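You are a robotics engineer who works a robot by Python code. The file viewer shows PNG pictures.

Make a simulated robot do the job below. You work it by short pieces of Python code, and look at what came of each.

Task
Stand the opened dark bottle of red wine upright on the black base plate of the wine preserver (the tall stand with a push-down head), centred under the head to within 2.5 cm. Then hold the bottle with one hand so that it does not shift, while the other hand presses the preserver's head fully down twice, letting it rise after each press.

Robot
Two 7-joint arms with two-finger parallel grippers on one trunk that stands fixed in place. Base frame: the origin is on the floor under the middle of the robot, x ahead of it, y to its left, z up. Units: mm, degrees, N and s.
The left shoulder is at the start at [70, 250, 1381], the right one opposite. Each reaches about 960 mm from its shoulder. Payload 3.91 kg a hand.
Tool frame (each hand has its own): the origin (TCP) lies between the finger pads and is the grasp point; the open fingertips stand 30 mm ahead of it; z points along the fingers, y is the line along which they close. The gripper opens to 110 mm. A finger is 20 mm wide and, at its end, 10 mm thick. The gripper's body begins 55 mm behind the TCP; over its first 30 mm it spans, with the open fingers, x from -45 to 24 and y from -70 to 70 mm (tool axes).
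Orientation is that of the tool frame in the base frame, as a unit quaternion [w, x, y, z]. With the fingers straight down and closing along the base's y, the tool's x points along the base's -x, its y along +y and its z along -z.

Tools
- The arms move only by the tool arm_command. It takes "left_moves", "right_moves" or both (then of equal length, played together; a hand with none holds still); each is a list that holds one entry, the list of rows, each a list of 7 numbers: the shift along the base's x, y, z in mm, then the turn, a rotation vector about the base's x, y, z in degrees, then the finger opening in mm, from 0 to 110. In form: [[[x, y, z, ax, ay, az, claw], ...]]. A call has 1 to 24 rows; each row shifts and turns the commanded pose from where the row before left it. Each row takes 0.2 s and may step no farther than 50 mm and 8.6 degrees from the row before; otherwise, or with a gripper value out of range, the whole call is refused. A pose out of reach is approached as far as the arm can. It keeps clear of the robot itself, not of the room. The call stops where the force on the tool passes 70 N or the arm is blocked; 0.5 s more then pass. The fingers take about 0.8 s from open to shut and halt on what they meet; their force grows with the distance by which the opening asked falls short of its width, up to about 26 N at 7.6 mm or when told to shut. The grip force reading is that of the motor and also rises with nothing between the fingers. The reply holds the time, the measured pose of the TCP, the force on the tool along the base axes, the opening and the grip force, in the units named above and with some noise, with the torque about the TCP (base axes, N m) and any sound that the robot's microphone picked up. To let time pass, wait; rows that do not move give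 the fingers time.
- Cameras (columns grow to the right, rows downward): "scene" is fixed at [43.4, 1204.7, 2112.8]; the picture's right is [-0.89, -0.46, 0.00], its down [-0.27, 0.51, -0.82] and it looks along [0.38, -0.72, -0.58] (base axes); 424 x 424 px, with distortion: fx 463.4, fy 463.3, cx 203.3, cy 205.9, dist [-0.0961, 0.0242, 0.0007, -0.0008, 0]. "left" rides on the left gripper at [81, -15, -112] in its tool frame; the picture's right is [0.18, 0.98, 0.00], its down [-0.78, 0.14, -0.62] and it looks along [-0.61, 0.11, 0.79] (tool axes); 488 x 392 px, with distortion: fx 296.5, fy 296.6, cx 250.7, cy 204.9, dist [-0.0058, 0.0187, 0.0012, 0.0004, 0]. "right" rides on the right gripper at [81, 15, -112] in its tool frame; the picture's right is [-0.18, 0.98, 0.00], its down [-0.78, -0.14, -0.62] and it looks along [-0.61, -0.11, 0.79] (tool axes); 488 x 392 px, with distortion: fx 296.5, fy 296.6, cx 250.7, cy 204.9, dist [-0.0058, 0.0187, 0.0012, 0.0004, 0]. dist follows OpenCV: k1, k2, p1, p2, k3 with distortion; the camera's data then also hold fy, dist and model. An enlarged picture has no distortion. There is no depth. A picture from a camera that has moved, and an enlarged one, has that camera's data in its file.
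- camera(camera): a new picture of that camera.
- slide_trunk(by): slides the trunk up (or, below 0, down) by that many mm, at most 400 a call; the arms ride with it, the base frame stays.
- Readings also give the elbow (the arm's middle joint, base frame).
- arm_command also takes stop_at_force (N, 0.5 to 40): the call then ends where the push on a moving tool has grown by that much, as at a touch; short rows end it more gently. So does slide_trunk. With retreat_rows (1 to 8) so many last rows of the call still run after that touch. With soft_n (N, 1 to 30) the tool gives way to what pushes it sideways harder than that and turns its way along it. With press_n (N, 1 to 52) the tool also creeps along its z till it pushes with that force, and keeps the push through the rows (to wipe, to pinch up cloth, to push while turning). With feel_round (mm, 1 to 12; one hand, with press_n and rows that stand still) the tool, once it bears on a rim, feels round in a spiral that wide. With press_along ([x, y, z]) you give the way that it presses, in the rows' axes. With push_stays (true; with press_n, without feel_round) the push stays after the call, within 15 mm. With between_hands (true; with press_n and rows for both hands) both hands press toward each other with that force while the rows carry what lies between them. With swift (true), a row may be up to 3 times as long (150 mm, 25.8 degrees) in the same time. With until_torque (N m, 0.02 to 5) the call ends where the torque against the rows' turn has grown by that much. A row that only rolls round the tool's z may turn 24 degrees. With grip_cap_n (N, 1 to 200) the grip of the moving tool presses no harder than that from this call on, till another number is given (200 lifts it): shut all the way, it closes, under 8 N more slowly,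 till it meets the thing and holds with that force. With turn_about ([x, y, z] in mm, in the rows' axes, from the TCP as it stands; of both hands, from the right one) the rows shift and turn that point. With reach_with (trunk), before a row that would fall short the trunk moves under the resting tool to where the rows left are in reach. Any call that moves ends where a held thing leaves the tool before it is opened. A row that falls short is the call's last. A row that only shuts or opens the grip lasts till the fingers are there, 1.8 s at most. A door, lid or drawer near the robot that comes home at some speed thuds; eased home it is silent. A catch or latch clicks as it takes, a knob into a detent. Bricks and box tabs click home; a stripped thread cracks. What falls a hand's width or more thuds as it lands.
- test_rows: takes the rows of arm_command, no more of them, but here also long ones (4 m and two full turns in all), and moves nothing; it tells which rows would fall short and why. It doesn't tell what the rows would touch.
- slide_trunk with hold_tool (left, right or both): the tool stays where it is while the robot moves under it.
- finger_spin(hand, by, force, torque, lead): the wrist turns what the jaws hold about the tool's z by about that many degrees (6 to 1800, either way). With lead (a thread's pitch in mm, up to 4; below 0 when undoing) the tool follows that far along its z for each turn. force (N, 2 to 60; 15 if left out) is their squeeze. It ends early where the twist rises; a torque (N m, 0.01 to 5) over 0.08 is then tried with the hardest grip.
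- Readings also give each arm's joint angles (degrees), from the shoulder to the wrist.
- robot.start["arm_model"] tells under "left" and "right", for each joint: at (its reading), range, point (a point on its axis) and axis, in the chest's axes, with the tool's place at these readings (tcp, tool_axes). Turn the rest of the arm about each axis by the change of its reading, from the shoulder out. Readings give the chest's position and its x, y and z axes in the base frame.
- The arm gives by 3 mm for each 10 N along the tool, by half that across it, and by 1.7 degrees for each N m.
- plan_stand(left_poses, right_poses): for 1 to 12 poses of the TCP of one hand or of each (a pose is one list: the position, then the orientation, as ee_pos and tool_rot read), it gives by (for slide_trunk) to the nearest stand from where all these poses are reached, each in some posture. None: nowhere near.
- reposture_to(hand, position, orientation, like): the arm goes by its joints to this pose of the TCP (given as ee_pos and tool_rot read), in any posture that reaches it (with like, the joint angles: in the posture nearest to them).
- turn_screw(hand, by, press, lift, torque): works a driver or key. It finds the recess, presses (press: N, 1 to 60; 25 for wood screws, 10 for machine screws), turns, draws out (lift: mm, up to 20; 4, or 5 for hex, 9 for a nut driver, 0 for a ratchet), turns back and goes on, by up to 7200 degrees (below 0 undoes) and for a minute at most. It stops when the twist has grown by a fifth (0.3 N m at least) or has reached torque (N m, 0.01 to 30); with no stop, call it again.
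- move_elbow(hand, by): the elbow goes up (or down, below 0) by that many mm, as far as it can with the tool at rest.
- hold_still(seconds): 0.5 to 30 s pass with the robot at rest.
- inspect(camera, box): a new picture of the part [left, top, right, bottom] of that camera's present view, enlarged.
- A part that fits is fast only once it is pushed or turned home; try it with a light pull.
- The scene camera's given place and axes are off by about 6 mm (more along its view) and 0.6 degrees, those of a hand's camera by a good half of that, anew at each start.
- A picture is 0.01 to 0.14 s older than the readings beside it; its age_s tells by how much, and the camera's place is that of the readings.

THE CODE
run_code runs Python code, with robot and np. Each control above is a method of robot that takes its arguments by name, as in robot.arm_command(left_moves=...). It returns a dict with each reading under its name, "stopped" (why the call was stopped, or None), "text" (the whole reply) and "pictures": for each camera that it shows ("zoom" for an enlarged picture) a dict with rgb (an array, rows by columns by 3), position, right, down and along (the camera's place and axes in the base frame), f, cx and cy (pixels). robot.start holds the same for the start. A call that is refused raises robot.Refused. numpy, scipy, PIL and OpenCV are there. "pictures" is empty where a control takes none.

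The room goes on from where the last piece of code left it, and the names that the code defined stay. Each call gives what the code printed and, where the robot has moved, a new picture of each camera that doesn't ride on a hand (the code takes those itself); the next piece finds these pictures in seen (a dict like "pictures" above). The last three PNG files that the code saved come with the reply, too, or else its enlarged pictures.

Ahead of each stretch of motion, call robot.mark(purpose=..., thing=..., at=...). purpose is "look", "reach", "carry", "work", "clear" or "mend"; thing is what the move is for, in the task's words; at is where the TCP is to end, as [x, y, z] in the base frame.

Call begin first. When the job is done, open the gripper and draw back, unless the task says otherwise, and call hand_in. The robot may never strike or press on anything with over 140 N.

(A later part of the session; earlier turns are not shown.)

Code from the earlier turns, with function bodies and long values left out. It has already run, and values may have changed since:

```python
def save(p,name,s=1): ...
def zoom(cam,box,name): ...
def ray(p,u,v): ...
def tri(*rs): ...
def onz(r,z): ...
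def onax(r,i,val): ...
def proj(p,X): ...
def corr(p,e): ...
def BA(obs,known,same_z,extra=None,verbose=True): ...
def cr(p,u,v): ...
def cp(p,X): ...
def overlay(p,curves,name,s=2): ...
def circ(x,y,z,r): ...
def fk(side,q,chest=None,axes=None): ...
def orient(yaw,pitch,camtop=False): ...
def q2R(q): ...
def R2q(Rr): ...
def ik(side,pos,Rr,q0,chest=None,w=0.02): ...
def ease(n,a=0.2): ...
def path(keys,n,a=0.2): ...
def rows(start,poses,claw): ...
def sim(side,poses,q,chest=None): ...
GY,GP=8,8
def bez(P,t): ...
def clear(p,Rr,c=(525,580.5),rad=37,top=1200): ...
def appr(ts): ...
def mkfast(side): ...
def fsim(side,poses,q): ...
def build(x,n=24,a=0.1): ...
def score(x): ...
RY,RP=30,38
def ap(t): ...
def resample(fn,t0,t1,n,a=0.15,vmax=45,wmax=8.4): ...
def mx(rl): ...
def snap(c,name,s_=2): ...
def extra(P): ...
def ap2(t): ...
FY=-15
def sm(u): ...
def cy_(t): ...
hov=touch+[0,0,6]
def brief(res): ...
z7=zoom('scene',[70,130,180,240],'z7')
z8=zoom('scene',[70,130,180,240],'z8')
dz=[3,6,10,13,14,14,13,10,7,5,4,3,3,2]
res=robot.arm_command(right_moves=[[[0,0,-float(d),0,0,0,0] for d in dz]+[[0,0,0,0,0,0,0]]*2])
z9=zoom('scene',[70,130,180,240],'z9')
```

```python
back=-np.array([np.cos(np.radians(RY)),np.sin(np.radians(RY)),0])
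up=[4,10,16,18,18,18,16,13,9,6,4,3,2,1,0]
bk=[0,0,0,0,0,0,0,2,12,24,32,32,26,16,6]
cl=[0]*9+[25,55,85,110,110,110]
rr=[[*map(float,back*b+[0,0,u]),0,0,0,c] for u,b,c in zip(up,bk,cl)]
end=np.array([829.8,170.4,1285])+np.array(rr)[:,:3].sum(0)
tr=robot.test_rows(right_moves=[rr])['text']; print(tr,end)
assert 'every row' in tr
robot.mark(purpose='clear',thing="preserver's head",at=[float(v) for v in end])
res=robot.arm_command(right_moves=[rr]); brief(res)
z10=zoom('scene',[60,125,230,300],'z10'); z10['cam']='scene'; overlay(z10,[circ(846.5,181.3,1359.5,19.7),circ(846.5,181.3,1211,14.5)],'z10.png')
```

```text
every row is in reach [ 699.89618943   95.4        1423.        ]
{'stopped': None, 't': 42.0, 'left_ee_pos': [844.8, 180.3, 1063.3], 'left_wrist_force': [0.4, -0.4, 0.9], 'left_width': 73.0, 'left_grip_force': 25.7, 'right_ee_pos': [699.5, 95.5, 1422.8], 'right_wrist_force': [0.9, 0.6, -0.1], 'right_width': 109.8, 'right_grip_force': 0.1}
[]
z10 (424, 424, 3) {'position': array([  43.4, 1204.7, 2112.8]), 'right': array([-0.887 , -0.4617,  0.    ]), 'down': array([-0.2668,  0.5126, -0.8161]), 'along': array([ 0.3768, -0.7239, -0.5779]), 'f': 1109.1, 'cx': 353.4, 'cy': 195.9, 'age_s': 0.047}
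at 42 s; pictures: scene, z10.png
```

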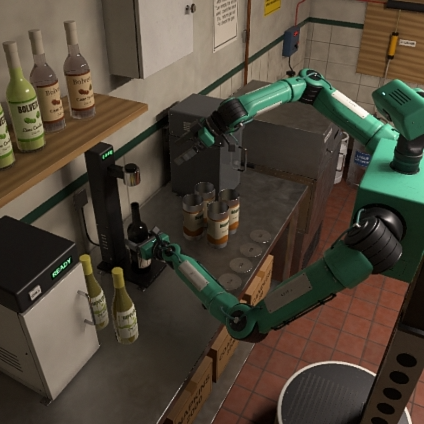

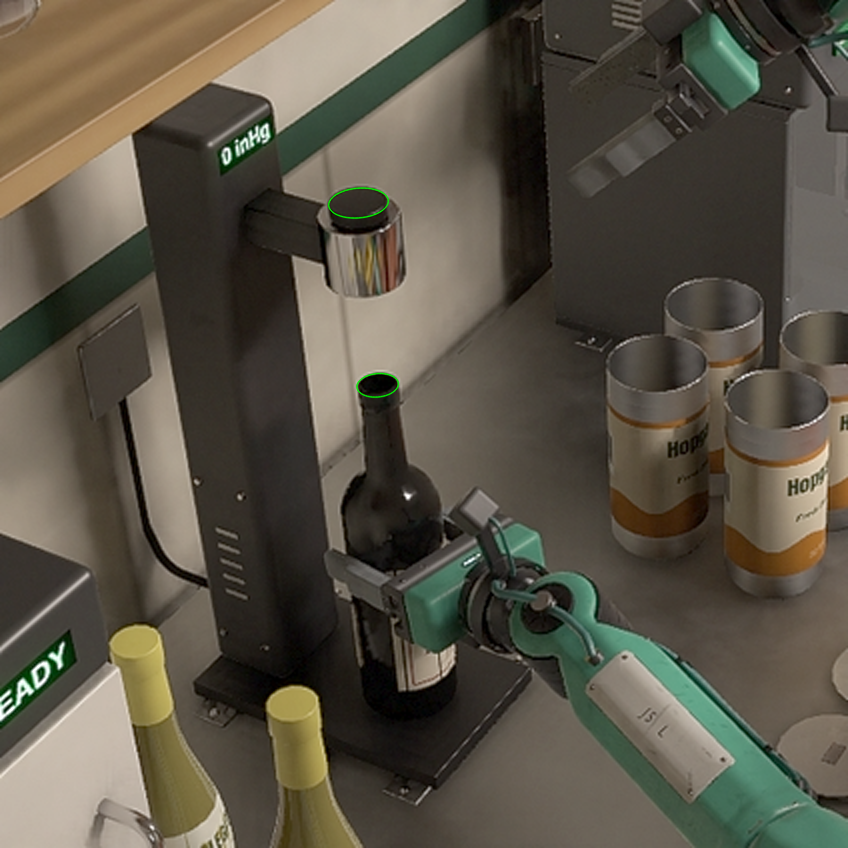

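```python
lz=orient(FY,GP,True).as_matrix()[:,2]
rl=[[0,0,0,0,0,0,c] for c in (78,96,110)]+[[*map(float,-lz*d),0,0,0,110] for d in (4,12,22,30,34,32,24,14,6)]
end=np.array([845,180.5,1063])-lz*178
tr=robot.test_rows(left_moves=[rl])['text']; print(tr,end)
assert 'every row' in tr
robot.mark(purpose='clear',thing='opened dark bottle of red wine',at=[float(v) for v in end])
res=robot.arm_command(left_moves=[rl]); brief(res)
z11=zoom('scene',[60,125,230,300],'z11'); z11['cam']='scene'
cs=[circ(846.5,181.3,1359.5,19.7),circ(846.5,181.3,1211,14.5),circ(846.5,181.3,920,37)]
overlay(z11,cs,'z11.png')
l11=snap('left','l11'); overlay(l11,cs[2:]+[circ(846.5,181.3,1090,37)],'l11.png')
s11=snap('scene','s11')
```

```text
every row is in reach [ 674.73846055  226.121442   1087.77281197]
{'stopped': None, 't': 47.1, 'left_ee_pos': [673.6, 228.1, 1086.6], 'left_wrist_force': [0.4, 0.0, -0.4], 'left_width': 109.6, 'left_grip_force': 0.1, 'right_ee_pos': [700.3, 96.4, 1421.5], 'right_wrist_force': [0.9, 0.5, 0.3], 'right_width': 109.8, 'right_grip_force': 0.1}
[]
z11 (424, 424, 3) {'position': array([  43.4, 1204.7, 2112.8]), 'right': array([-0.887 , -0.4617,  0.    ]), 'down': array([-0.2668,  0.5126, -0.8161]), 'along': array([ 0.3768, -0.7239, -0.5779]), 'f': 1109.1, 'cx': 353.4, 'cy': 195.9, 'age_s': 0.046}
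at 47 s; pictures: scene, z11.png, l11.png, s11.png
```

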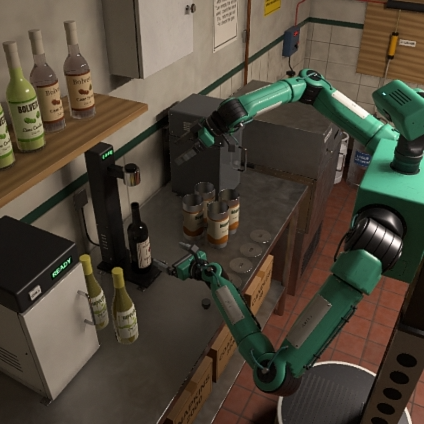

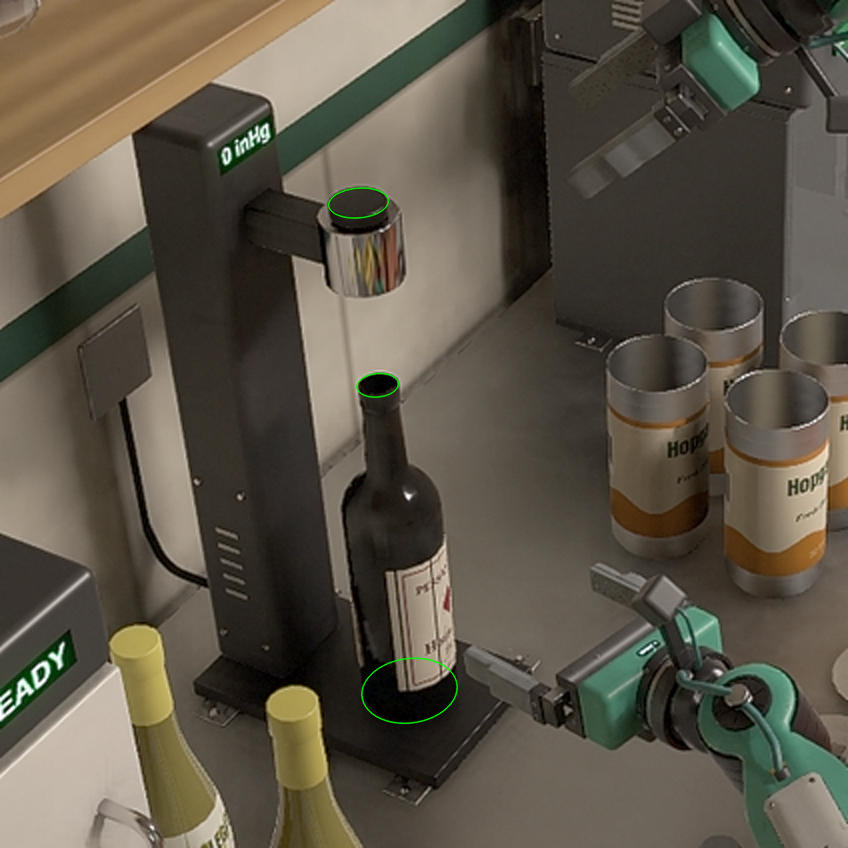

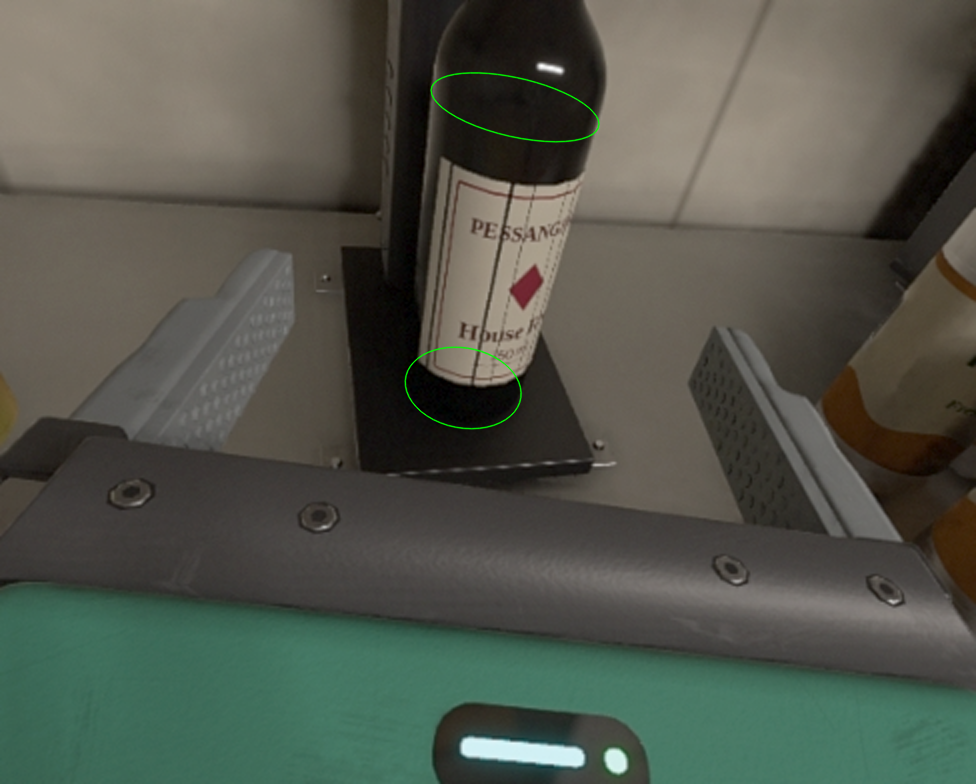

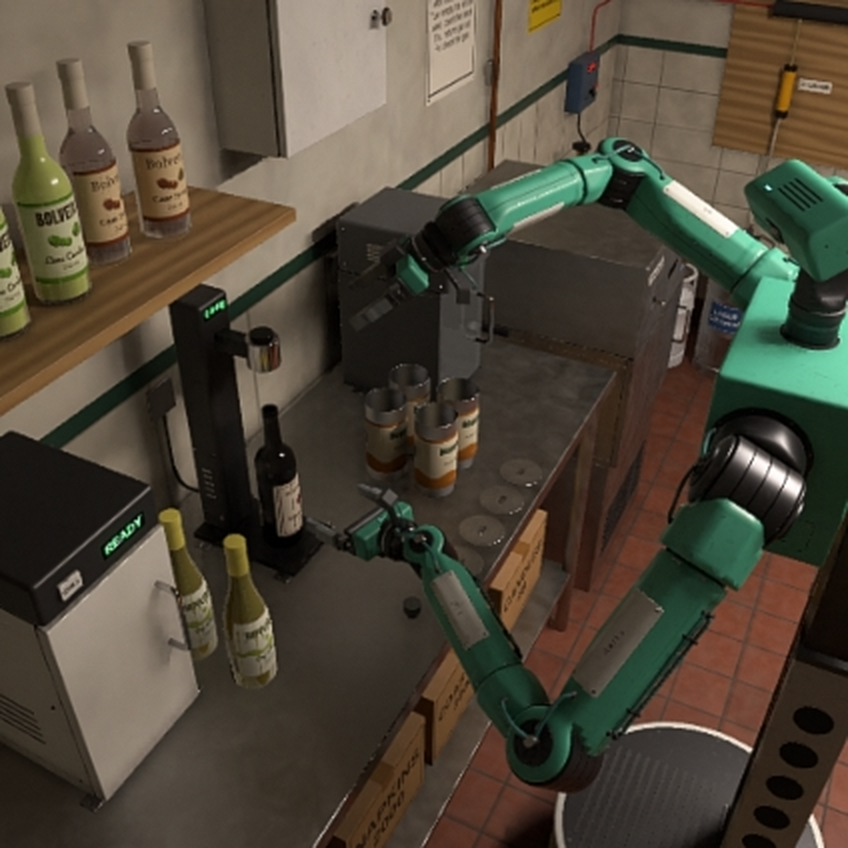

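Request:
hand_in()

```text
Handed in.
```

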